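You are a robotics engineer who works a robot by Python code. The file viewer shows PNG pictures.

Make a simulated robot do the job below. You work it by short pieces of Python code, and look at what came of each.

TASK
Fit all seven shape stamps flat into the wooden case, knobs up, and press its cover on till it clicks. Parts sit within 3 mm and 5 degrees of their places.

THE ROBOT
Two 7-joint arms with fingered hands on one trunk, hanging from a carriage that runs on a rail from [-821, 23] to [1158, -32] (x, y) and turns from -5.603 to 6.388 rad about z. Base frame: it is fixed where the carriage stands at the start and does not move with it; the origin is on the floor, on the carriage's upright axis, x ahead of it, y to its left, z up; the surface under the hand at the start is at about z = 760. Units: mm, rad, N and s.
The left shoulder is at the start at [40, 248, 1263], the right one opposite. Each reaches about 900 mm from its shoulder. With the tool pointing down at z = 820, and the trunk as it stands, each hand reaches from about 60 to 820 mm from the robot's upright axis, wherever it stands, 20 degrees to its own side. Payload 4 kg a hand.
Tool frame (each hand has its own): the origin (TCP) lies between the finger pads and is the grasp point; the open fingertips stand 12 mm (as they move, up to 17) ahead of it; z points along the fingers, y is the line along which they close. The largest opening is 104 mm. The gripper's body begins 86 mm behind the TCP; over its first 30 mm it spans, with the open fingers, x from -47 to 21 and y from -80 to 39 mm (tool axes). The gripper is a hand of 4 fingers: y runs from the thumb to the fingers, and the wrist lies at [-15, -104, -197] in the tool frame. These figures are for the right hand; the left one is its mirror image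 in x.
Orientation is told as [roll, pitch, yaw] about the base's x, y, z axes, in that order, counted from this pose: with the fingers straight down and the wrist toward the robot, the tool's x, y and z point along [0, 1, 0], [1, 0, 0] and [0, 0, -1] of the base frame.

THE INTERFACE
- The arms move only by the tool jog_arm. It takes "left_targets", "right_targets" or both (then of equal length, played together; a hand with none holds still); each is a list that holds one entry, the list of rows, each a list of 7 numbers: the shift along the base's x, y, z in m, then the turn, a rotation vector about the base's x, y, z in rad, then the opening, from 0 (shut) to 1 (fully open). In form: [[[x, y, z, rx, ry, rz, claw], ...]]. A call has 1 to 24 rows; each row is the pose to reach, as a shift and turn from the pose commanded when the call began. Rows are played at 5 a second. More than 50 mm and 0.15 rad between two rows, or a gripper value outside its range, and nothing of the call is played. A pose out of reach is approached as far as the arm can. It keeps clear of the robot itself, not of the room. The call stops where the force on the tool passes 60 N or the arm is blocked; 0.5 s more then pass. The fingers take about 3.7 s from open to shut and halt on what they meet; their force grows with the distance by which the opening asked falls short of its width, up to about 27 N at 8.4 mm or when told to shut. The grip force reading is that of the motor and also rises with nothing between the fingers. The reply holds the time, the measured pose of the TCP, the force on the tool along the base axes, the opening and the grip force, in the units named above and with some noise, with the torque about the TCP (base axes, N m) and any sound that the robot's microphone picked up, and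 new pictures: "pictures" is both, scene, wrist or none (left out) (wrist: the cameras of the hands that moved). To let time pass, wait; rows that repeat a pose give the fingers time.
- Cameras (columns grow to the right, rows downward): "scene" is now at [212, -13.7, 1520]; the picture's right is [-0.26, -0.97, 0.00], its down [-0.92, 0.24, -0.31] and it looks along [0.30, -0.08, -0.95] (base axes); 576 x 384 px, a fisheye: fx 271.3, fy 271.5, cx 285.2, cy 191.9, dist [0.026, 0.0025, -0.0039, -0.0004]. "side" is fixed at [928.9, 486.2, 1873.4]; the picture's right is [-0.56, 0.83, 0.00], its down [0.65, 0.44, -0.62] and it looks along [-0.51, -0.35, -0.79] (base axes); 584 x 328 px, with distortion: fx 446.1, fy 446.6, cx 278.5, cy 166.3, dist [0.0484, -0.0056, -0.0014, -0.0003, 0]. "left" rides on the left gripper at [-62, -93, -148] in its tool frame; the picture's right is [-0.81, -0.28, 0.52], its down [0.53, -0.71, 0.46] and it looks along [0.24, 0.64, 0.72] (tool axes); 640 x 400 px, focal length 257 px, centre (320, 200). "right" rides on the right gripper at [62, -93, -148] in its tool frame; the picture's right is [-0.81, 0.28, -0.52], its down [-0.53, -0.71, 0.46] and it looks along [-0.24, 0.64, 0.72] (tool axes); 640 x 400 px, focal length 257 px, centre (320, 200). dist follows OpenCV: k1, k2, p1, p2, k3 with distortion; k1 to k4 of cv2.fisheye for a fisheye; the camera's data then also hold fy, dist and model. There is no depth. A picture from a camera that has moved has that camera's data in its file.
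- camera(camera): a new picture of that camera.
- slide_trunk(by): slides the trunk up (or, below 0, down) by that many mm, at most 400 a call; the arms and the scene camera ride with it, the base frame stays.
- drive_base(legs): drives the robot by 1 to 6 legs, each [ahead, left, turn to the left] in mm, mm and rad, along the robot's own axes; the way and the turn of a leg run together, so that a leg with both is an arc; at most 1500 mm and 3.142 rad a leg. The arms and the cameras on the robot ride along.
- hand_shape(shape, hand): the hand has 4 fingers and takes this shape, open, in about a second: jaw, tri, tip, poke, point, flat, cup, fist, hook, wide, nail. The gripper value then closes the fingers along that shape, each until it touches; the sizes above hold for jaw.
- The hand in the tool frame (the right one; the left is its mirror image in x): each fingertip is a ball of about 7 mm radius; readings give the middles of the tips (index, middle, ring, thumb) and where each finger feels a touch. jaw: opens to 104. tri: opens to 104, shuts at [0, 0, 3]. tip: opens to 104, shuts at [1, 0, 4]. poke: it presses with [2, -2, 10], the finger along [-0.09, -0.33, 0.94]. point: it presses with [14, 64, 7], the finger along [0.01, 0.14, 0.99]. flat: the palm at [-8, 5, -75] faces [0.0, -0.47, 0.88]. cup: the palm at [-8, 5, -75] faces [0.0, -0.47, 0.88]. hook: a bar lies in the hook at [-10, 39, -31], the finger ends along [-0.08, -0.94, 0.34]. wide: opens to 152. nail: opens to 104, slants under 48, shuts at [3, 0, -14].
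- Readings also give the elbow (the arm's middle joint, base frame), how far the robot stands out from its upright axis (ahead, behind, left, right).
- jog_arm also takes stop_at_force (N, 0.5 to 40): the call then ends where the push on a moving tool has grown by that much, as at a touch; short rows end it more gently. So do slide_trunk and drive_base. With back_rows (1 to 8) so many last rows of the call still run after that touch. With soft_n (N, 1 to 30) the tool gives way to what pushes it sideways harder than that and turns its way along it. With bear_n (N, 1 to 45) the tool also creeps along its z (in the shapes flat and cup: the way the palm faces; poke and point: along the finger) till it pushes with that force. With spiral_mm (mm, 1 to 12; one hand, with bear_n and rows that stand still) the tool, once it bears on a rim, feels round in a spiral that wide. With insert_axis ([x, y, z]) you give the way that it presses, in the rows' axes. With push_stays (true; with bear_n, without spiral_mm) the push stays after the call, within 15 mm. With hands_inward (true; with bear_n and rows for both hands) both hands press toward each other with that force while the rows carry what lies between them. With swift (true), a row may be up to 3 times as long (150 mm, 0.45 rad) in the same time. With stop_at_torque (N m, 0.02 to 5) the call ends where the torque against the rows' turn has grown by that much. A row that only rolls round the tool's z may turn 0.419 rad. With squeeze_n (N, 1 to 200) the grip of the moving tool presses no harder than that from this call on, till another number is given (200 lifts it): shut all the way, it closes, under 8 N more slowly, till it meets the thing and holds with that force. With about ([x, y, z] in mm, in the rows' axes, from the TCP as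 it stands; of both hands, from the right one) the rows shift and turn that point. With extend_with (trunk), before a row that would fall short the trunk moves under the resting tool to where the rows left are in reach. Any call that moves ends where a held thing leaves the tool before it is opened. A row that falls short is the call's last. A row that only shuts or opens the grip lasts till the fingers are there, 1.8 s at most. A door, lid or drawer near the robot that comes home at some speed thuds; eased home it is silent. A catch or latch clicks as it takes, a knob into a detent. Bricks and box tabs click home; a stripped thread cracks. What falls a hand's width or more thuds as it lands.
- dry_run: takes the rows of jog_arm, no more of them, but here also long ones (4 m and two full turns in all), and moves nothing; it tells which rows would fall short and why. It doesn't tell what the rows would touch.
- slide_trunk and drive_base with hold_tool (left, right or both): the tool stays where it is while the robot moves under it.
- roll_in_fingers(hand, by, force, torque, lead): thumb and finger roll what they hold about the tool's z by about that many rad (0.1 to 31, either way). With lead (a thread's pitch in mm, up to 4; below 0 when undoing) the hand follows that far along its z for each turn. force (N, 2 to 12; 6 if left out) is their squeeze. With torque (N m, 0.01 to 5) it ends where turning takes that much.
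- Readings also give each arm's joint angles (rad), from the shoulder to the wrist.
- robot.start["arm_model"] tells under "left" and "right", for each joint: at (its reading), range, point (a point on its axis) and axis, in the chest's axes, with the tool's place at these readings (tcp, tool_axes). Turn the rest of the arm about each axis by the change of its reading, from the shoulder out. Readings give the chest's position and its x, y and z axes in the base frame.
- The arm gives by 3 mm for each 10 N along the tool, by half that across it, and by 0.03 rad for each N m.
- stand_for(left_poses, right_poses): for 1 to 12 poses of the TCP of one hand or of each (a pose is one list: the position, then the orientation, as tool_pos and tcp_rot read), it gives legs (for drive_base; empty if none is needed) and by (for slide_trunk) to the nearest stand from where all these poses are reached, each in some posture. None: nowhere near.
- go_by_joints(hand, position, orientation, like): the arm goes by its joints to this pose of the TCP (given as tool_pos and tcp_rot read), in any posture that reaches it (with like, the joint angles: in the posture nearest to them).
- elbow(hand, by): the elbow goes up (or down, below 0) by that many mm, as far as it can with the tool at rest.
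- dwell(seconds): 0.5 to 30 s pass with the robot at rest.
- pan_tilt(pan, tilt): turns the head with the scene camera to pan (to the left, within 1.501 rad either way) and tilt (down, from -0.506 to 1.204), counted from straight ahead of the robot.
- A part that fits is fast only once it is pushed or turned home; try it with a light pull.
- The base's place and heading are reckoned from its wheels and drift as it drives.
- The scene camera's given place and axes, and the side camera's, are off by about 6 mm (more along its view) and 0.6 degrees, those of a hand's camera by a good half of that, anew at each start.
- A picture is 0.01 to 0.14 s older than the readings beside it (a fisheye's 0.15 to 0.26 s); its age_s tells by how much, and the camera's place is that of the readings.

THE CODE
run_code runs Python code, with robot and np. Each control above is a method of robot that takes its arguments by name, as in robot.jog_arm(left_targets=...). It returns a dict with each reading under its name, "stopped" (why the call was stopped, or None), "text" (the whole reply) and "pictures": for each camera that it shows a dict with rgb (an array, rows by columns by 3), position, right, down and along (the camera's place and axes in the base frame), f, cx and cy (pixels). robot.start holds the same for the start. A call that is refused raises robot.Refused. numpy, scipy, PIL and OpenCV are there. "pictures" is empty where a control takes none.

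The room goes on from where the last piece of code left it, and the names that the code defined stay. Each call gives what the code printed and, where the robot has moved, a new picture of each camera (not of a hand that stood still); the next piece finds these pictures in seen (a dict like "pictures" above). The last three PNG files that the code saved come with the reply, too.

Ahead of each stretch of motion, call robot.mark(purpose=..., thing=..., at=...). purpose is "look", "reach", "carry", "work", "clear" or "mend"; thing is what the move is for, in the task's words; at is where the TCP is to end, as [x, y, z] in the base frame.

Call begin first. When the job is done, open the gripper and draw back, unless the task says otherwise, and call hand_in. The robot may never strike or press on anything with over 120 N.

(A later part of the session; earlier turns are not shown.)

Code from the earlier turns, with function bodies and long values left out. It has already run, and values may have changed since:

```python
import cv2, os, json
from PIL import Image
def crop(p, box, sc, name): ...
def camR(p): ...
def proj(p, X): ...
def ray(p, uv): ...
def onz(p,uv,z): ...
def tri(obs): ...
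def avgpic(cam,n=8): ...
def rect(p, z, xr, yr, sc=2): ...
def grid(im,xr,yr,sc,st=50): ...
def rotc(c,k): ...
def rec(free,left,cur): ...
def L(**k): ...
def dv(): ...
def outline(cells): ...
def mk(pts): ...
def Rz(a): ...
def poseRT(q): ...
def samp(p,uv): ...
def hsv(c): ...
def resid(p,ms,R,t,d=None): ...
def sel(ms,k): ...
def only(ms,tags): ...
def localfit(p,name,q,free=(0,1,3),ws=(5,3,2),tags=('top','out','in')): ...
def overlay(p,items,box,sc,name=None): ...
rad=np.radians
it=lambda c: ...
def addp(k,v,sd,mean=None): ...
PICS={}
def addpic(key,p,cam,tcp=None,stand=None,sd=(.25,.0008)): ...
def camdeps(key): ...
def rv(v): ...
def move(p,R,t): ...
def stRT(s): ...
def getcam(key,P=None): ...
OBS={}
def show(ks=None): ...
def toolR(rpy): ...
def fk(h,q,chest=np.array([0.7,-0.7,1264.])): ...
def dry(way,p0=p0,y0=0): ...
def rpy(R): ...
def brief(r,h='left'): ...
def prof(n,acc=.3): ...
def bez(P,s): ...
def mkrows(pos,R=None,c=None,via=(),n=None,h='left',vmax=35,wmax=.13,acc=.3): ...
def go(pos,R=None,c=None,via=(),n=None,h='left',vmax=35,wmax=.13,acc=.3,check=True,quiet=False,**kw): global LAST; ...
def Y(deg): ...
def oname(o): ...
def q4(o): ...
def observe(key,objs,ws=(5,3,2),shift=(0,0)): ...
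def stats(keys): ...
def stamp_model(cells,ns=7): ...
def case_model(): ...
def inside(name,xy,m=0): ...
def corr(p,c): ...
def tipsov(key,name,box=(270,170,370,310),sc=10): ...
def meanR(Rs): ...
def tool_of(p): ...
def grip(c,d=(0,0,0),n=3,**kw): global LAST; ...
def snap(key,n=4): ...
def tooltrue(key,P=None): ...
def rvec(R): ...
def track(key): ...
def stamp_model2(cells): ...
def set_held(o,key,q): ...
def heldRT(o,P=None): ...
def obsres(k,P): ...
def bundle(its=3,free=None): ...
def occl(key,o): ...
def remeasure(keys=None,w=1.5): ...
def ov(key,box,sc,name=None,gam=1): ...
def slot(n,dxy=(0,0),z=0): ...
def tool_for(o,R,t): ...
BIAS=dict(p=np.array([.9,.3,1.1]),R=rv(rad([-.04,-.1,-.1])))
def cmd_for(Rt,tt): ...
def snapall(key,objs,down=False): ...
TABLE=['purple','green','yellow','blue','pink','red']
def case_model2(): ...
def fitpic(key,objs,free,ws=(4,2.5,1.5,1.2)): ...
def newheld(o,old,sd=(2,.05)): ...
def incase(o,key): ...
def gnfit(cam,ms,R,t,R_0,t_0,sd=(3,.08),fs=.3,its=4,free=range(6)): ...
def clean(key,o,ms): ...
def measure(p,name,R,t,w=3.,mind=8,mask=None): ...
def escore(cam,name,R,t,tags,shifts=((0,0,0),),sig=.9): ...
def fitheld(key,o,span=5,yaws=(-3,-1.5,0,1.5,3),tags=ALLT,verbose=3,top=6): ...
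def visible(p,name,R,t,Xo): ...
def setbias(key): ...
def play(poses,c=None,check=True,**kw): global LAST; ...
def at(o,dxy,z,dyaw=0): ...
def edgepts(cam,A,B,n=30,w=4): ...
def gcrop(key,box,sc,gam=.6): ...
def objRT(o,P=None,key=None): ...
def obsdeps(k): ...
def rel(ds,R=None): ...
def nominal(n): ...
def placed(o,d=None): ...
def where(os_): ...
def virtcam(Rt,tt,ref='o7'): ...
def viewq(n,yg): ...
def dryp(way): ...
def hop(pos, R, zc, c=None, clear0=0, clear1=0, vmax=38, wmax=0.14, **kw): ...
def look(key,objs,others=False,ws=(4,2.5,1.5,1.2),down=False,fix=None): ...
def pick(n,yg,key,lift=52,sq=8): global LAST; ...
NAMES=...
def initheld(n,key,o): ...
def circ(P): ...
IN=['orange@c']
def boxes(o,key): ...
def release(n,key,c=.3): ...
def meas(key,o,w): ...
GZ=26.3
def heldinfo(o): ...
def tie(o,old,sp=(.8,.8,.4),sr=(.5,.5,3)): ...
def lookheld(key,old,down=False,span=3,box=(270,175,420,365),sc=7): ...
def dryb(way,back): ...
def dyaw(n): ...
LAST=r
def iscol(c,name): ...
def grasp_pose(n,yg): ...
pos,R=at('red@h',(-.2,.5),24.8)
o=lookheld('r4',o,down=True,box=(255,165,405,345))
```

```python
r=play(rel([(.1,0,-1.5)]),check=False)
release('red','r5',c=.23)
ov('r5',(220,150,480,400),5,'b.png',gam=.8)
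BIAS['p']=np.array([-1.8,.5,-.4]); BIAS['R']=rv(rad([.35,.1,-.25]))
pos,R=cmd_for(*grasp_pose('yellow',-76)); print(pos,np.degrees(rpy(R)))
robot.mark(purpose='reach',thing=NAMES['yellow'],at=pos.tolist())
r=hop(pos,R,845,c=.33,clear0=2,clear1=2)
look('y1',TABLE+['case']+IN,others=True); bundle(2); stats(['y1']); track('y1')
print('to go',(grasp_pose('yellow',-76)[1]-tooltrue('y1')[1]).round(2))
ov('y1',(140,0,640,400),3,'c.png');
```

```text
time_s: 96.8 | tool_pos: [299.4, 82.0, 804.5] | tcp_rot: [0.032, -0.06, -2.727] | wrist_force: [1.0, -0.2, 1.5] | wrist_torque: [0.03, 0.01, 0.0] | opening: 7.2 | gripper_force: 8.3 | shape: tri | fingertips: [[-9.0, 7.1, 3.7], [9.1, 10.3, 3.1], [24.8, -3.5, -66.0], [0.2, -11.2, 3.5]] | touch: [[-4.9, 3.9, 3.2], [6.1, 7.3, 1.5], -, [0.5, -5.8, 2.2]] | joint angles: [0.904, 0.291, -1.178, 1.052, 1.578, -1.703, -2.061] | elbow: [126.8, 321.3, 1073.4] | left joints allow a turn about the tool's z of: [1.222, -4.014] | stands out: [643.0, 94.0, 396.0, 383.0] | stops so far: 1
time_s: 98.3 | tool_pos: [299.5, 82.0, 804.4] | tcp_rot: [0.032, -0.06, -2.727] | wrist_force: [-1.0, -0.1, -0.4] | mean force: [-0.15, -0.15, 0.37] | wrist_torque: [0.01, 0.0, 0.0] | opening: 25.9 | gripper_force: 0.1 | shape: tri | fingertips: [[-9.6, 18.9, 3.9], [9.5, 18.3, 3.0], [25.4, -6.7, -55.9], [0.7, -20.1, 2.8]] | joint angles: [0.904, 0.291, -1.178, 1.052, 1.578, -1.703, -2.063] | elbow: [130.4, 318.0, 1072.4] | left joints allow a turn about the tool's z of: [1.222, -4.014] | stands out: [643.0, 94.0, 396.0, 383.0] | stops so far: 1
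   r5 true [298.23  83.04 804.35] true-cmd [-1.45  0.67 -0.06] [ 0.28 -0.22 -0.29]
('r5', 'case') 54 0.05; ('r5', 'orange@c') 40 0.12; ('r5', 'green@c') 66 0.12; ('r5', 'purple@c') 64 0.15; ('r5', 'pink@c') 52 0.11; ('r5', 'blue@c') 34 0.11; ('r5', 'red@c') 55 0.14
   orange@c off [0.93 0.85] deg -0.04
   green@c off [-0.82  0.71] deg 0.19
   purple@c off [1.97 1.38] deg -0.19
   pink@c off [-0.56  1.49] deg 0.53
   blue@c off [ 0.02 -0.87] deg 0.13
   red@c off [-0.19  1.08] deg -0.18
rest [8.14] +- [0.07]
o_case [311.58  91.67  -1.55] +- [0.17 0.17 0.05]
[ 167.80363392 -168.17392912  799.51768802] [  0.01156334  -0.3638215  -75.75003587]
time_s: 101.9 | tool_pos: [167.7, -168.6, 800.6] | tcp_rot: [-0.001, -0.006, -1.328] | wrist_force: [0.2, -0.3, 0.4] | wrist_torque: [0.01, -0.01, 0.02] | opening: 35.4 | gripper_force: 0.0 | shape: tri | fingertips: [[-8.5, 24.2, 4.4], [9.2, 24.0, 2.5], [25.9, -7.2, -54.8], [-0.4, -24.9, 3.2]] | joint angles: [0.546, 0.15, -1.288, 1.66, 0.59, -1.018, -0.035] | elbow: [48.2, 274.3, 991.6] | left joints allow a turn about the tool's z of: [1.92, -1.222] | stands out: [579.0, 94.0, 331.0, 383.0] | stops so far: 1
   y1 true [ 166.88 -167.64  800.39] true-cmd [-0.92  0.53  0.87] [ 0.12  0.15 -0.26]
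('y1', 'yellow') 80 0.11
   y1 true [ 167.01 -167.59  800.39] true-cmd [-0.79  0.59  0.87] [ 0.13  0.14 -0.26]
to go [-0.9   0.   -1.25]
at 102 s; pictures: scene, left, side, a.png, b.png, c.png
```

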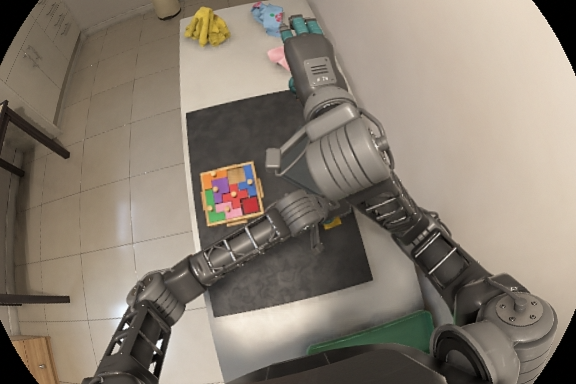

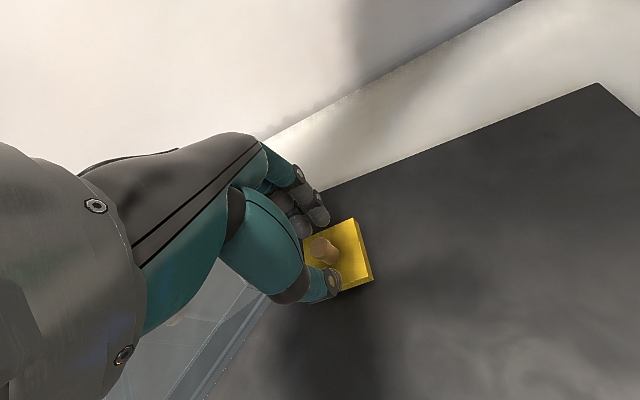

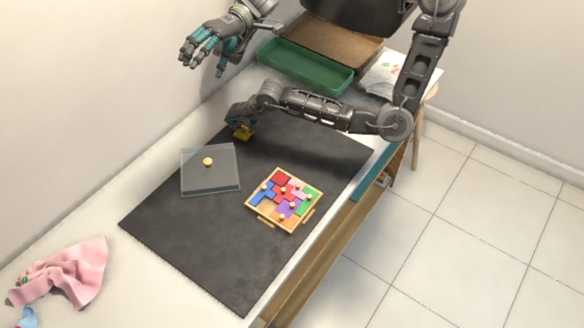

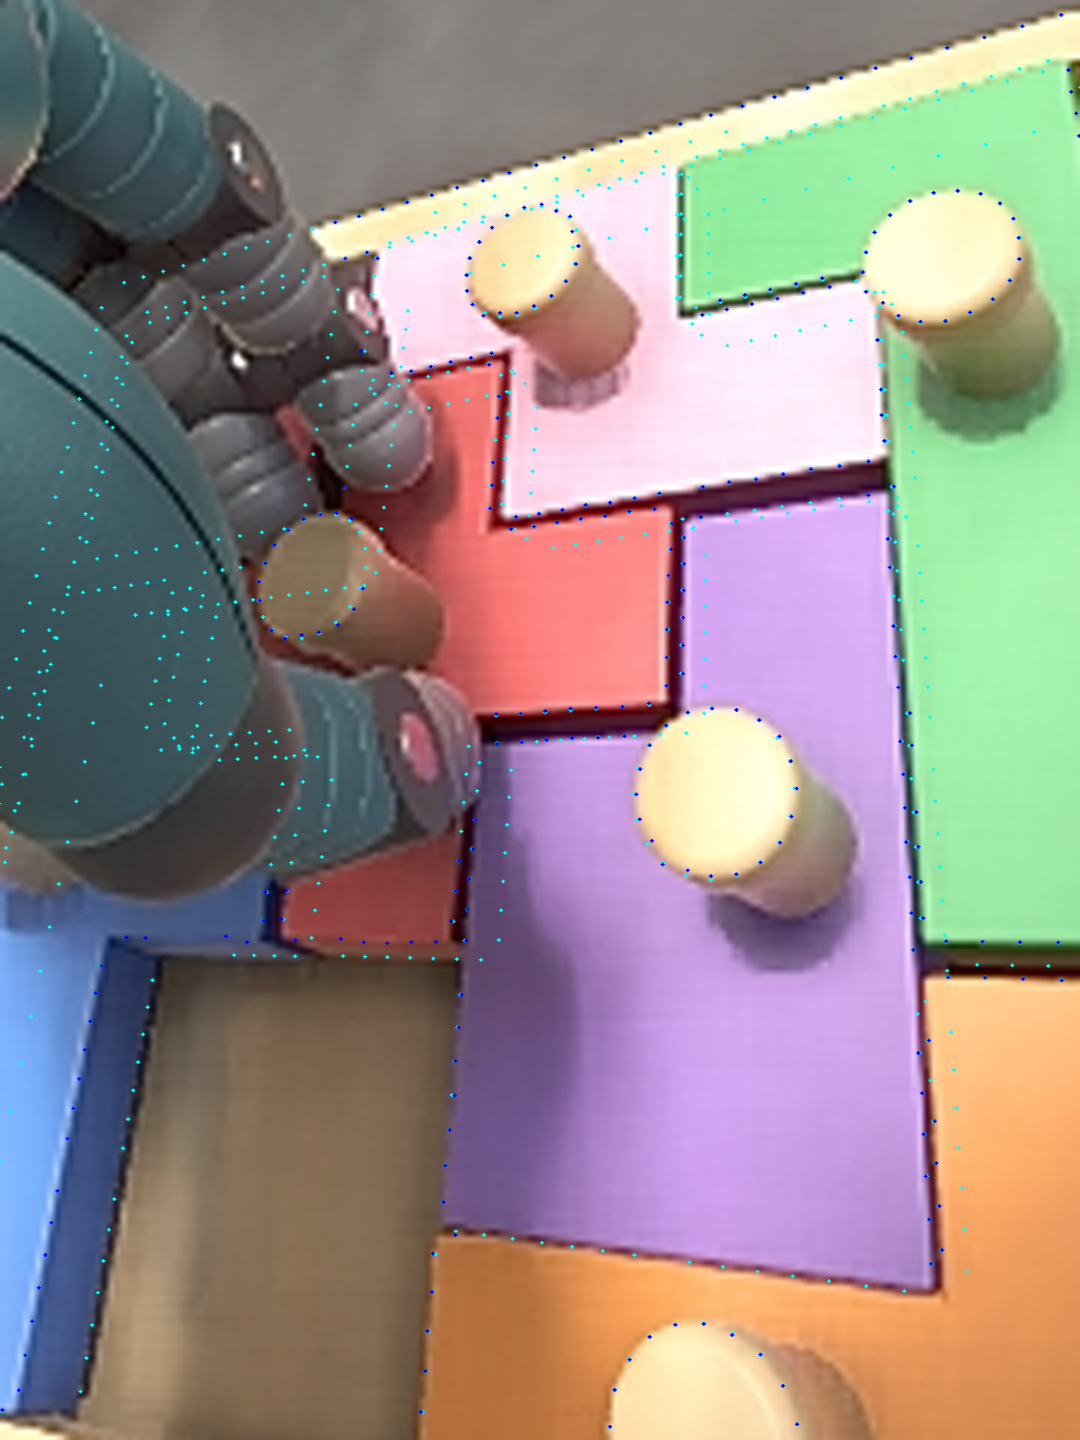

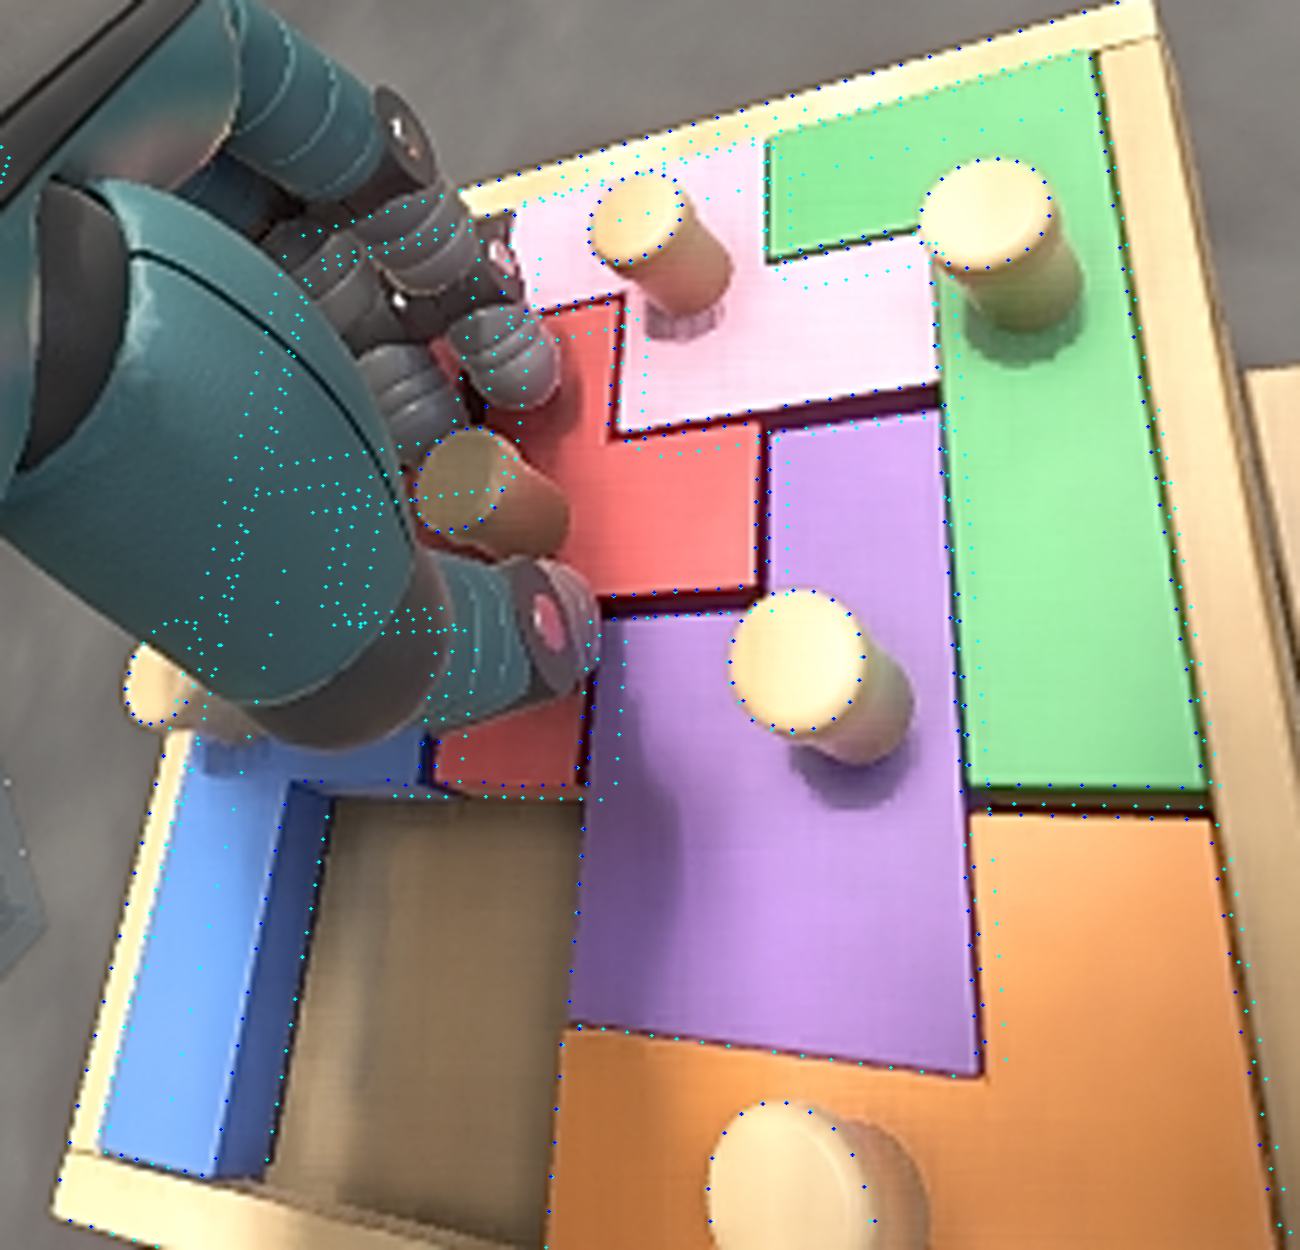

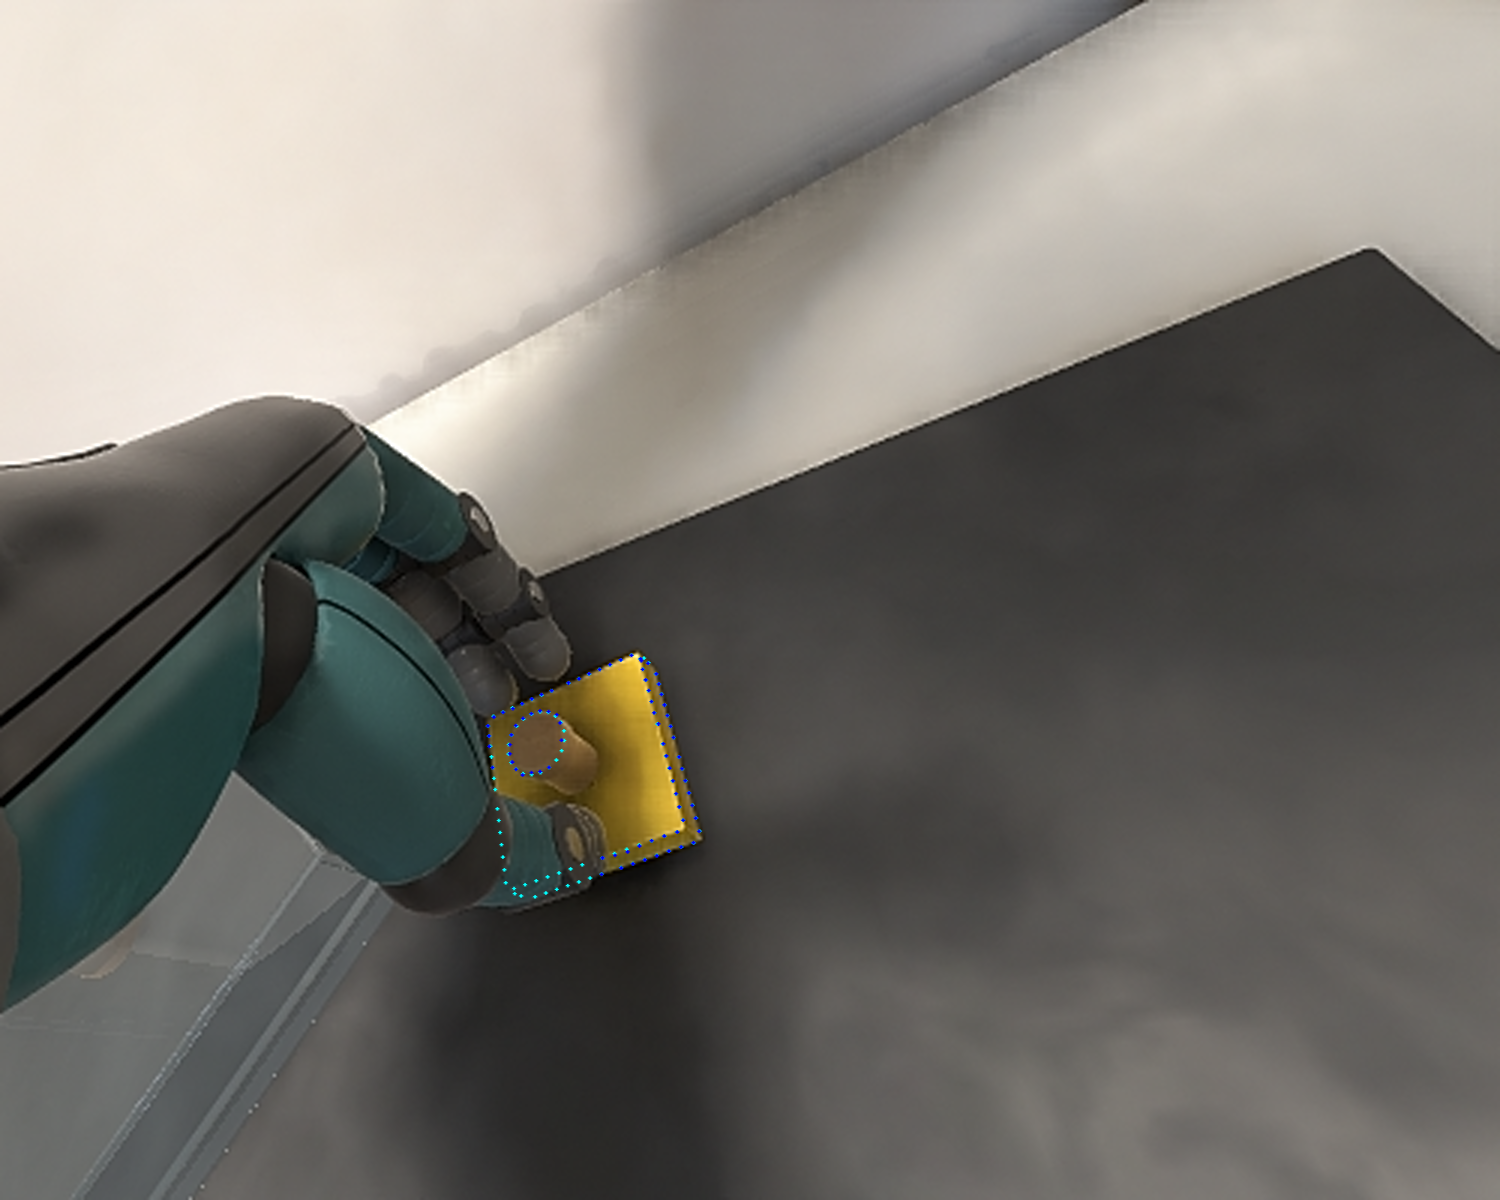

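```python
def lcrop(key,box,sc,gam=1,lo=0,hi=255):
    x0,y0,x1,y1=box; im=np.clip((PICS[key]['p']['rgbf'][y0:y1,x0:x1]-lo)/(hi-lo),0,1)
    c=cv2.resize(np.ascontiguousarray((255*im**gam).astype(np.uint8)),None,fx=sc,fy=sc,interpolation=cv2.INTER_CUBIC)
    for x in range((x0+9)//10*10,x1,10): cv2.line(c,(int((x-x0+.5)*sc),0),(int((x-x0+.5)*sc),8),(255,0,0)); cv2.putText(c,str(x),(int((x-x0+.5)*sc)-12,20),0,.4,(255,0,0))
    for y in range((y0+9)//10*10,y1,10): cv2.line(c,(0,int((y-y0+.5)*sc)),(8,int((y-y0+.5)*sc)),(255,0,0)); cv2.putText(c,str(y),(10,int((y-y0+.5)*sc)+4),0,.4,(255,0,0))
    return c
Image.fromarray(lcrop('o5',(275,0,475,135),9,lo=40,hi=220)).save('a.png')
Image.fromarray(np.hstack([lcrop('p6',(215,65,335,175),9,lo=40,hi=240),lcrop('side0',(168,130,250,204),990/74,lo=40,hi=200)])).save('b.png')
Image.fromarray(np.hstack([lcrop('r3',(130,260,255,400),8,lo=40,hi=200),lcrop('g2',(565,180,640,320),8,lo=30,hi=160)])).save('c.png')
```

```text
at 102 s; pictures: a.png, c.png
```

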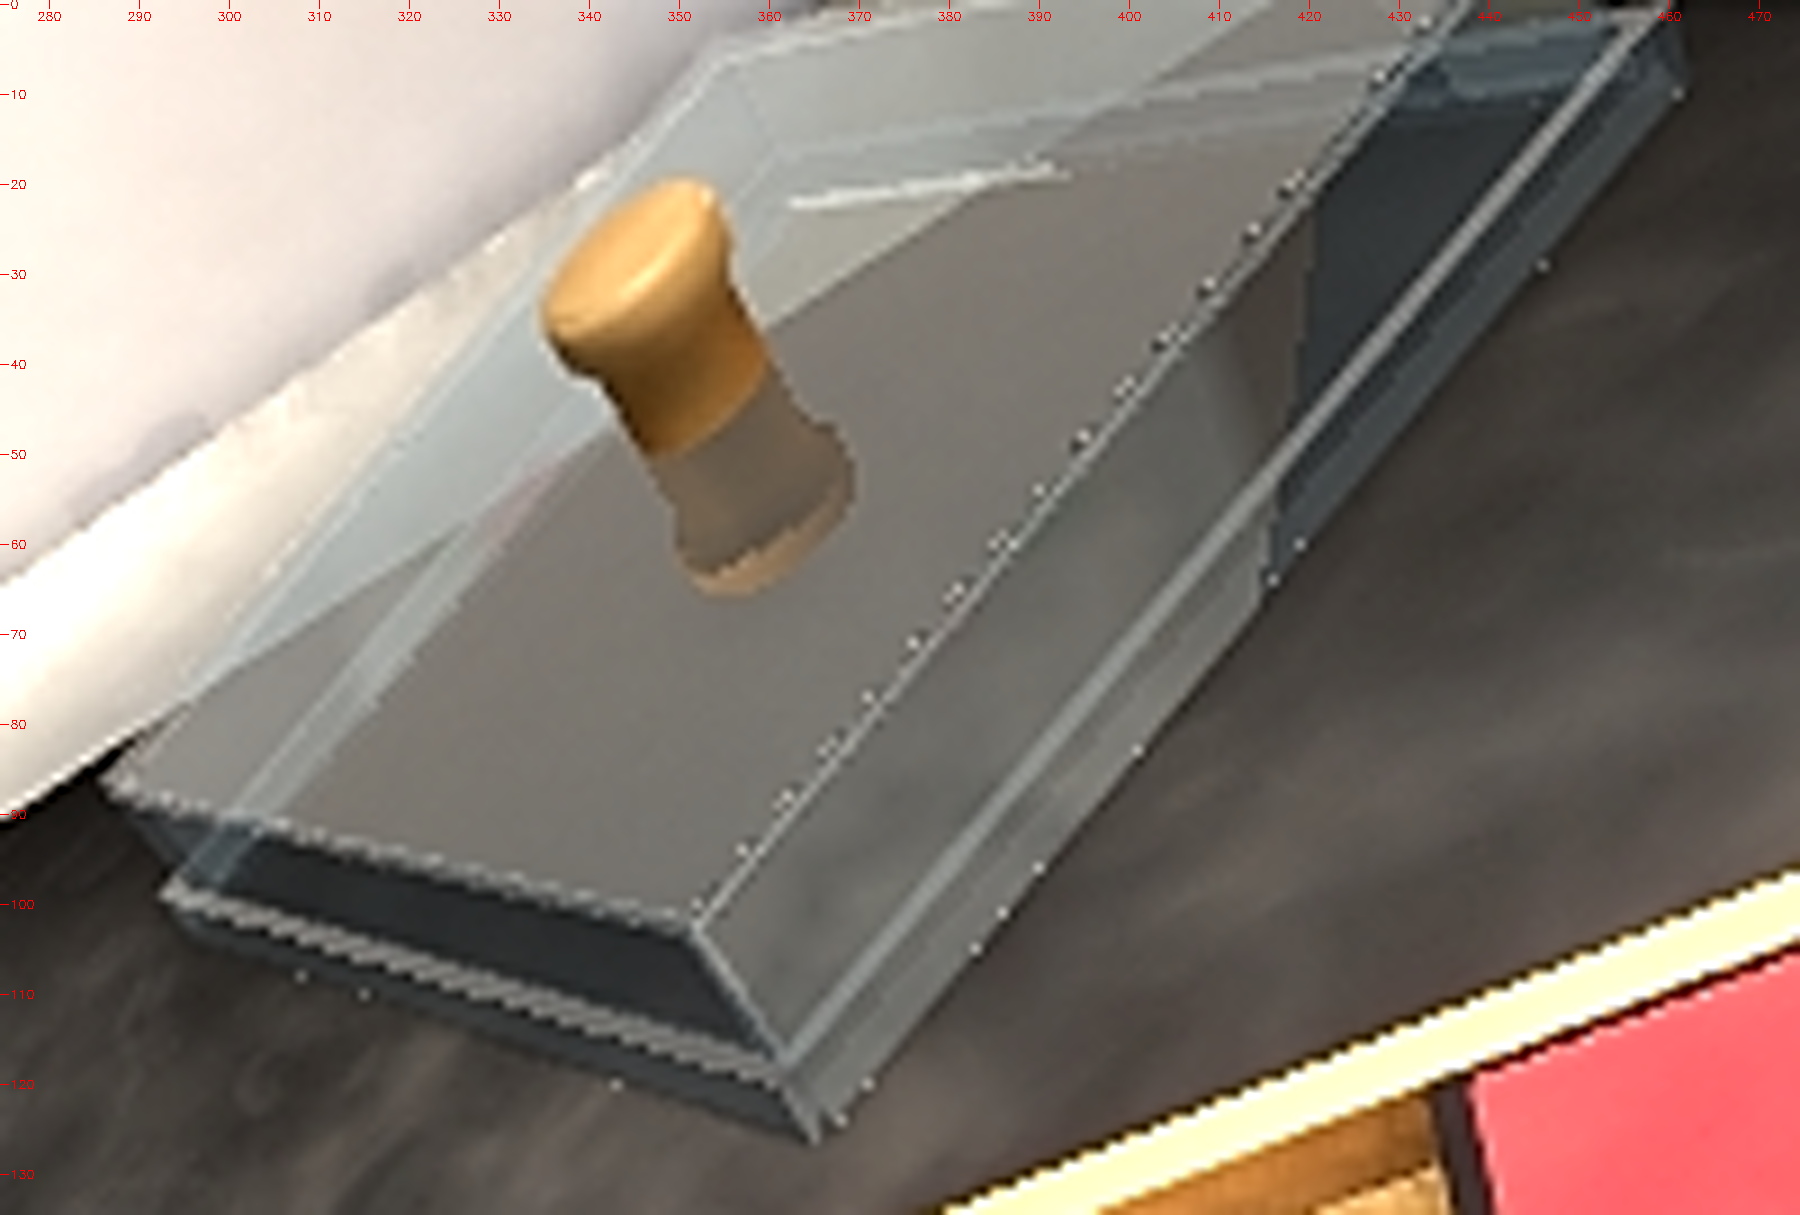

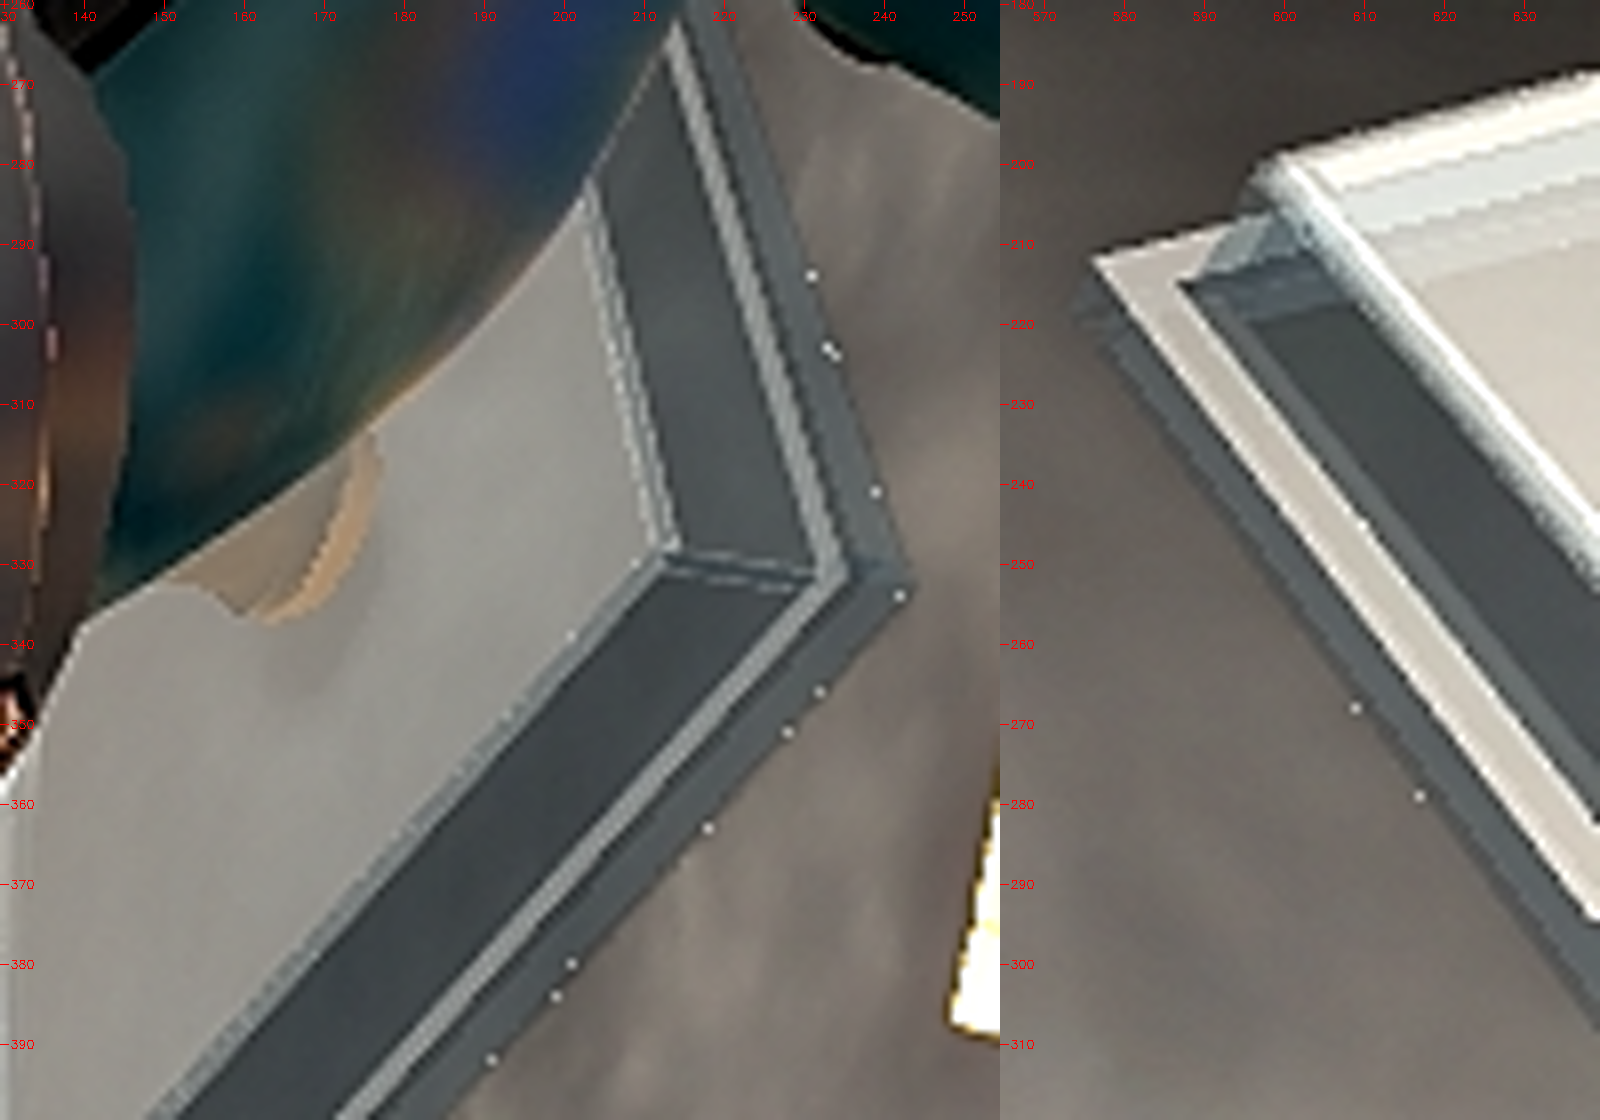

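```python
def T3(*obs):
    X,r=tri([(getcam(k),np.array(u,float)) for k,u in obs]); print(X.round(1),r); return X
Wt=T3(('o5',(351.5,102.3)),('r3',(212.8,328.8))); Wl=T3(('o5',(361.8,119.5)),('r3',(235.5,331))); Wb=T3(('o5',(365.3,126.5)),('r3',(244,332)))
Nt=T3(('o5',(285.5,86)),('g2',(597.5,200))); Nl=T3(('o5',(292.5,98.5)),('g2',(576,211.7))); Nb=T3(('o5',(295,103)),('g2',(573.5,219)))
K=T3(('o5',(343.5,27.5)),('side0',(207.3,161.0)),('scene0',(326.0,210.5)),('right0',(230,387.5)))
for a,b in((Wt,Nt),(Wl,Nl),(Wb,Nb)): d=b-a; print(np.linalg.norm(d),np.degrees(np.arctan2(d[1],d[0])),(a+b)[:2]/2+np.array([d[1],-d[0]])/2)
show(['z0','D','st_b'])
```

```text
[355.1 -44.2 800.4] [array([0.1, 0.4]), array([-0.4, -0.1])]
[354.2 -38.4 778.5] [array([0. , 0.2]), array([-0.2, -0. ])]
[354.  -34.8 770.4] [array([-0., -0.]), array([0., 0.])]
[ 469.4 -162.3  803.5] [array([-0.1,  0.3]), array([ 1.2, -0.4])]
[ 475.6 -163.8  779.6] [array([-0.2,  0.4]), array([ 1.3, -0.4])]
[ 475.5 -161.2  772.4] [array([-0. ,  0.1]), array([ 0.3, -0.1])]
[ 351.9 -159.2  825.7] [array([0.1, 0.8]), array([-0.1, -0.4]), array([-0.2, -0.2]), array([-0.2,  0.5])]
164.35970972262749 -45.95239584131744 [ 353.18988422 -160.36021198]
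174.54090001870154 -45.93140871118874 [ 352.1795874  -161.75258286]
175.2898199420255 -46.11543875465997 [ 351.62326382 -158.7628658 ]
z0 [772.84] +- [0.22]
{'pitch': (25.07, 0.02), 'shr': (0.57, 0.01), 'th': (10.0, 0.03), 'kr': (7.84, 0.01), 'kh': (29.36, 0.03), 'ci': (75.77, 0.06), 'co': (83.64, 0.07), 'ch': (16.07, 0.07), 'pad': (21.04, 0.03), 'padh': (18.2, 0.09), 'padc': (50.72, 0.05), 'lo': (92.75, 0.07), 'lh': (1.05, 0.1), 'll': (30.0, 0.01), 'vo': (88.0, 3.0), 'vh': (40.0, 10.0), 'vkr': (15.0, 2.0), 'vkh': (70.0, 10.0), 'shr2': (0.7, 0.01), 'fl': (4.87, 0.08), 'pb': (25.84, 0.04), 'pbh': (14.0, 3.0), 'rest': (8.7, 0.7)}
st_b [-0.21 -0.54 -0.27  0.04 -0.01  0.02] +- [0.25 0.25 0.2  0.03 0.03 0.03]
at 102 s; pictures: none, as the robot has not moved
```

```python
pick('yellow',-76,'y1',lift=53); TABLE.remove('yellow')
initheld('yellow','y1','yellow@h'); look('y2',TABLE+['case','yellow@h']); fitheld('y2','yellow@h',yaws=(-6,-4,-2,0,2,4,6),verbose=1); stats(['y2']); heldinfo('yellow@h')
ov('y2',(275,195,400,320),8,'c.png',gam=.7)
assert len(OBS['y2','yellow@h']['idx'])>35 and 4<LAST['left_opening']<12
BIAS['p']=np.array([-1.6,.5,-.4]); BIAS['R']=rv(rad([.45,.1,-.5]))
pos,R=at('yellow@h',(0,.3),25.5); print(pos,np.degrees(rpy(R)))
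r=hop(pos,R,853,clear0=0,clear1=3)
o=lookheld('y3','yellow@h',box=(265,165,415,335))
```

```text
time_s: 103.6 | tool_pos: [166.2, -167.5, 799.4] | tcp_rot: [-0.001, -0.006, -1.328] | wrist_force: [0.3, -0.3, 0.8] | mean force: [-0.11, 0.14, 0.21] | wrist_torque: [0.0, 0.01, 0.04] | opening: 10.3 | gripper_force: 7.8 | shape: tri | fingertips: [[-7.7, 8.0, 4.4], [9.4, 11.5, 3.0], [25.7, -7.3, -57.1], [0.5, -11.6, 1.8]] | touch: [[-3.8, 5.2, 2.5], [4.7, 6.8, 2.6], -, [0.0, -7.1, 1.1]] | joint angles: [0.543, 0.152, -1.29, 1.66, 0.586, -1.014, -0.035] | elbow: [46.2, 273.7, 991.7] | left joints allow a turn about the tool's z of: [1.92, -1.222] | stands out: [579.0, 94.0, 331.0, 383.0] | stops so far: 1
time_s: 105.4 | tool_pos: [166.8, -168.3, 850.1] | tcp_rot: [-0.002, -0.006, -1.326] | wrist_force: [-0.1, 0.8, -0.1] | wrist_torque: [0.0, 0.01, -0.03] | opening: 8.7 | gripper_force: 7.4 | shape: tri | fingertips: [[-7.4, 6.8, 3.7], [9.4, 11.5, 3.0], [25.0, -5.5, -65.1], [0.0, -12.0, 1.8]] | touch: [[-4.6, 4.2, 2.2], [6.4, 6.9, 2.5], -, [0.5, -5.7, 1.3]] | joint angles: [0.586, 0.147, -1.253, 1.765, 0.613, -1.136, 0.01] | elbow: [56.8, 274.5, 997.3] | left joints allow a turn about the tool's z of: [2.094, -1.047] | stands out: [579.0, 94.0, 330.0, 383.0] | stops so far: 1
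   y2 true [ 165.89 -169.12  850.35] true-cmd [-1.01 -0.95 -0.92] [ 0.21  0.29 -0.32]
    49.7 920 knob [3.32 1.36 2.91] axis [2.6  5.59]
('y2', 'yellow@h') 73 0.22
   yellow@h knob [3.32 1.36 2.91] axis [2.6  5.59] yaw 86.76
[359.16694092  66.57936018 821.34618683] [  2.69745725  -6.05605968 -87.80621696]
time_s: 108.7 | tool_pos: [358.8, 65.7, 821.5] | tcp_rot: [0.04, -0.1, -1.53] | wrist_force: [-0.4, 0.0, 0.4] | wrist_torque: [0.01, 0.0, 0.02] | opening: 8.9 | gripper_force: 5.6 | shape: tri | fingertips: [[-9.0, 5.9, 4.0], [9.1, 9.7, 3.6], [24.8, -4.4, -64.4], [0.5, -12.2, 1.9]] | touch: [[-4.1, 3.7, 1.8], [6.3, 7.2, 1.3], -, [0.2, -7.1, 1.1]] | joint angles: [0.698, 0.51, -0.963, 1.401, 1.443, -1.038, -1.054] | elbow: [73.5, 391.5, 1047.6] | left joints allow a turn about the tool's z of: [2.269, -2.967] | stands out: [586.0, 94.0, 468.0, 383.0] | stops so far: 1
   y3 true [357.92  65.81 821.5 ] true-cmd [-1.25 -0.77  0.16] [0.44 0.54 0.02]
    46.1 1112 knob [2.6  0.01 2.28] axis [-0.38  2.91]
   yellow@h knob [3.34 1.37 2.96] axis [2.63 5.62] yaw 86.78
   yellow@hy3 knob [2.91 0.25 2.55] axis [1.65 4.24] yaw 84.49
   y3 true [357.86  65.83 821.51] true-cmd [-1.31 -0.75  0.17] [0.43 0.52 0.02]
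('y3', 'case') 128 0.07; ('y3', 'orange@c') 37 0.14; ('y3', 'green@c') 64 0.13; ('y3', 'purple@c') 71 0.14; ('y3', 'pink@c') 60 0.18; ('y3', 'blue@c') 54 0.09; ('y3', 'red@c') 94 0.10; ('y3', 'yellow@hy3') 57 0.16
   yellow@hy3 from its place [ 0.05 -0.27 26.32] rot [-1.31 -0.64 -1.66]
   orange@c off [0.93 0.84] deg -0.04
   green@c off [-0.83  0.73] deg 0.19
   purple@c off [1.96 1.37] deg -0.2
   pink@c off [-0.57  1.46] deg 0.55
   blue@c off [ 0.   -0.86] deg 0.08
   red@c off [-0.29  1.08] deg -0.24
  tips centre (array([ 1.69, -0.03]), np.float64(12.23))
at 109 s; pictures: scene, left, side, c.png, a.png, b.png
```

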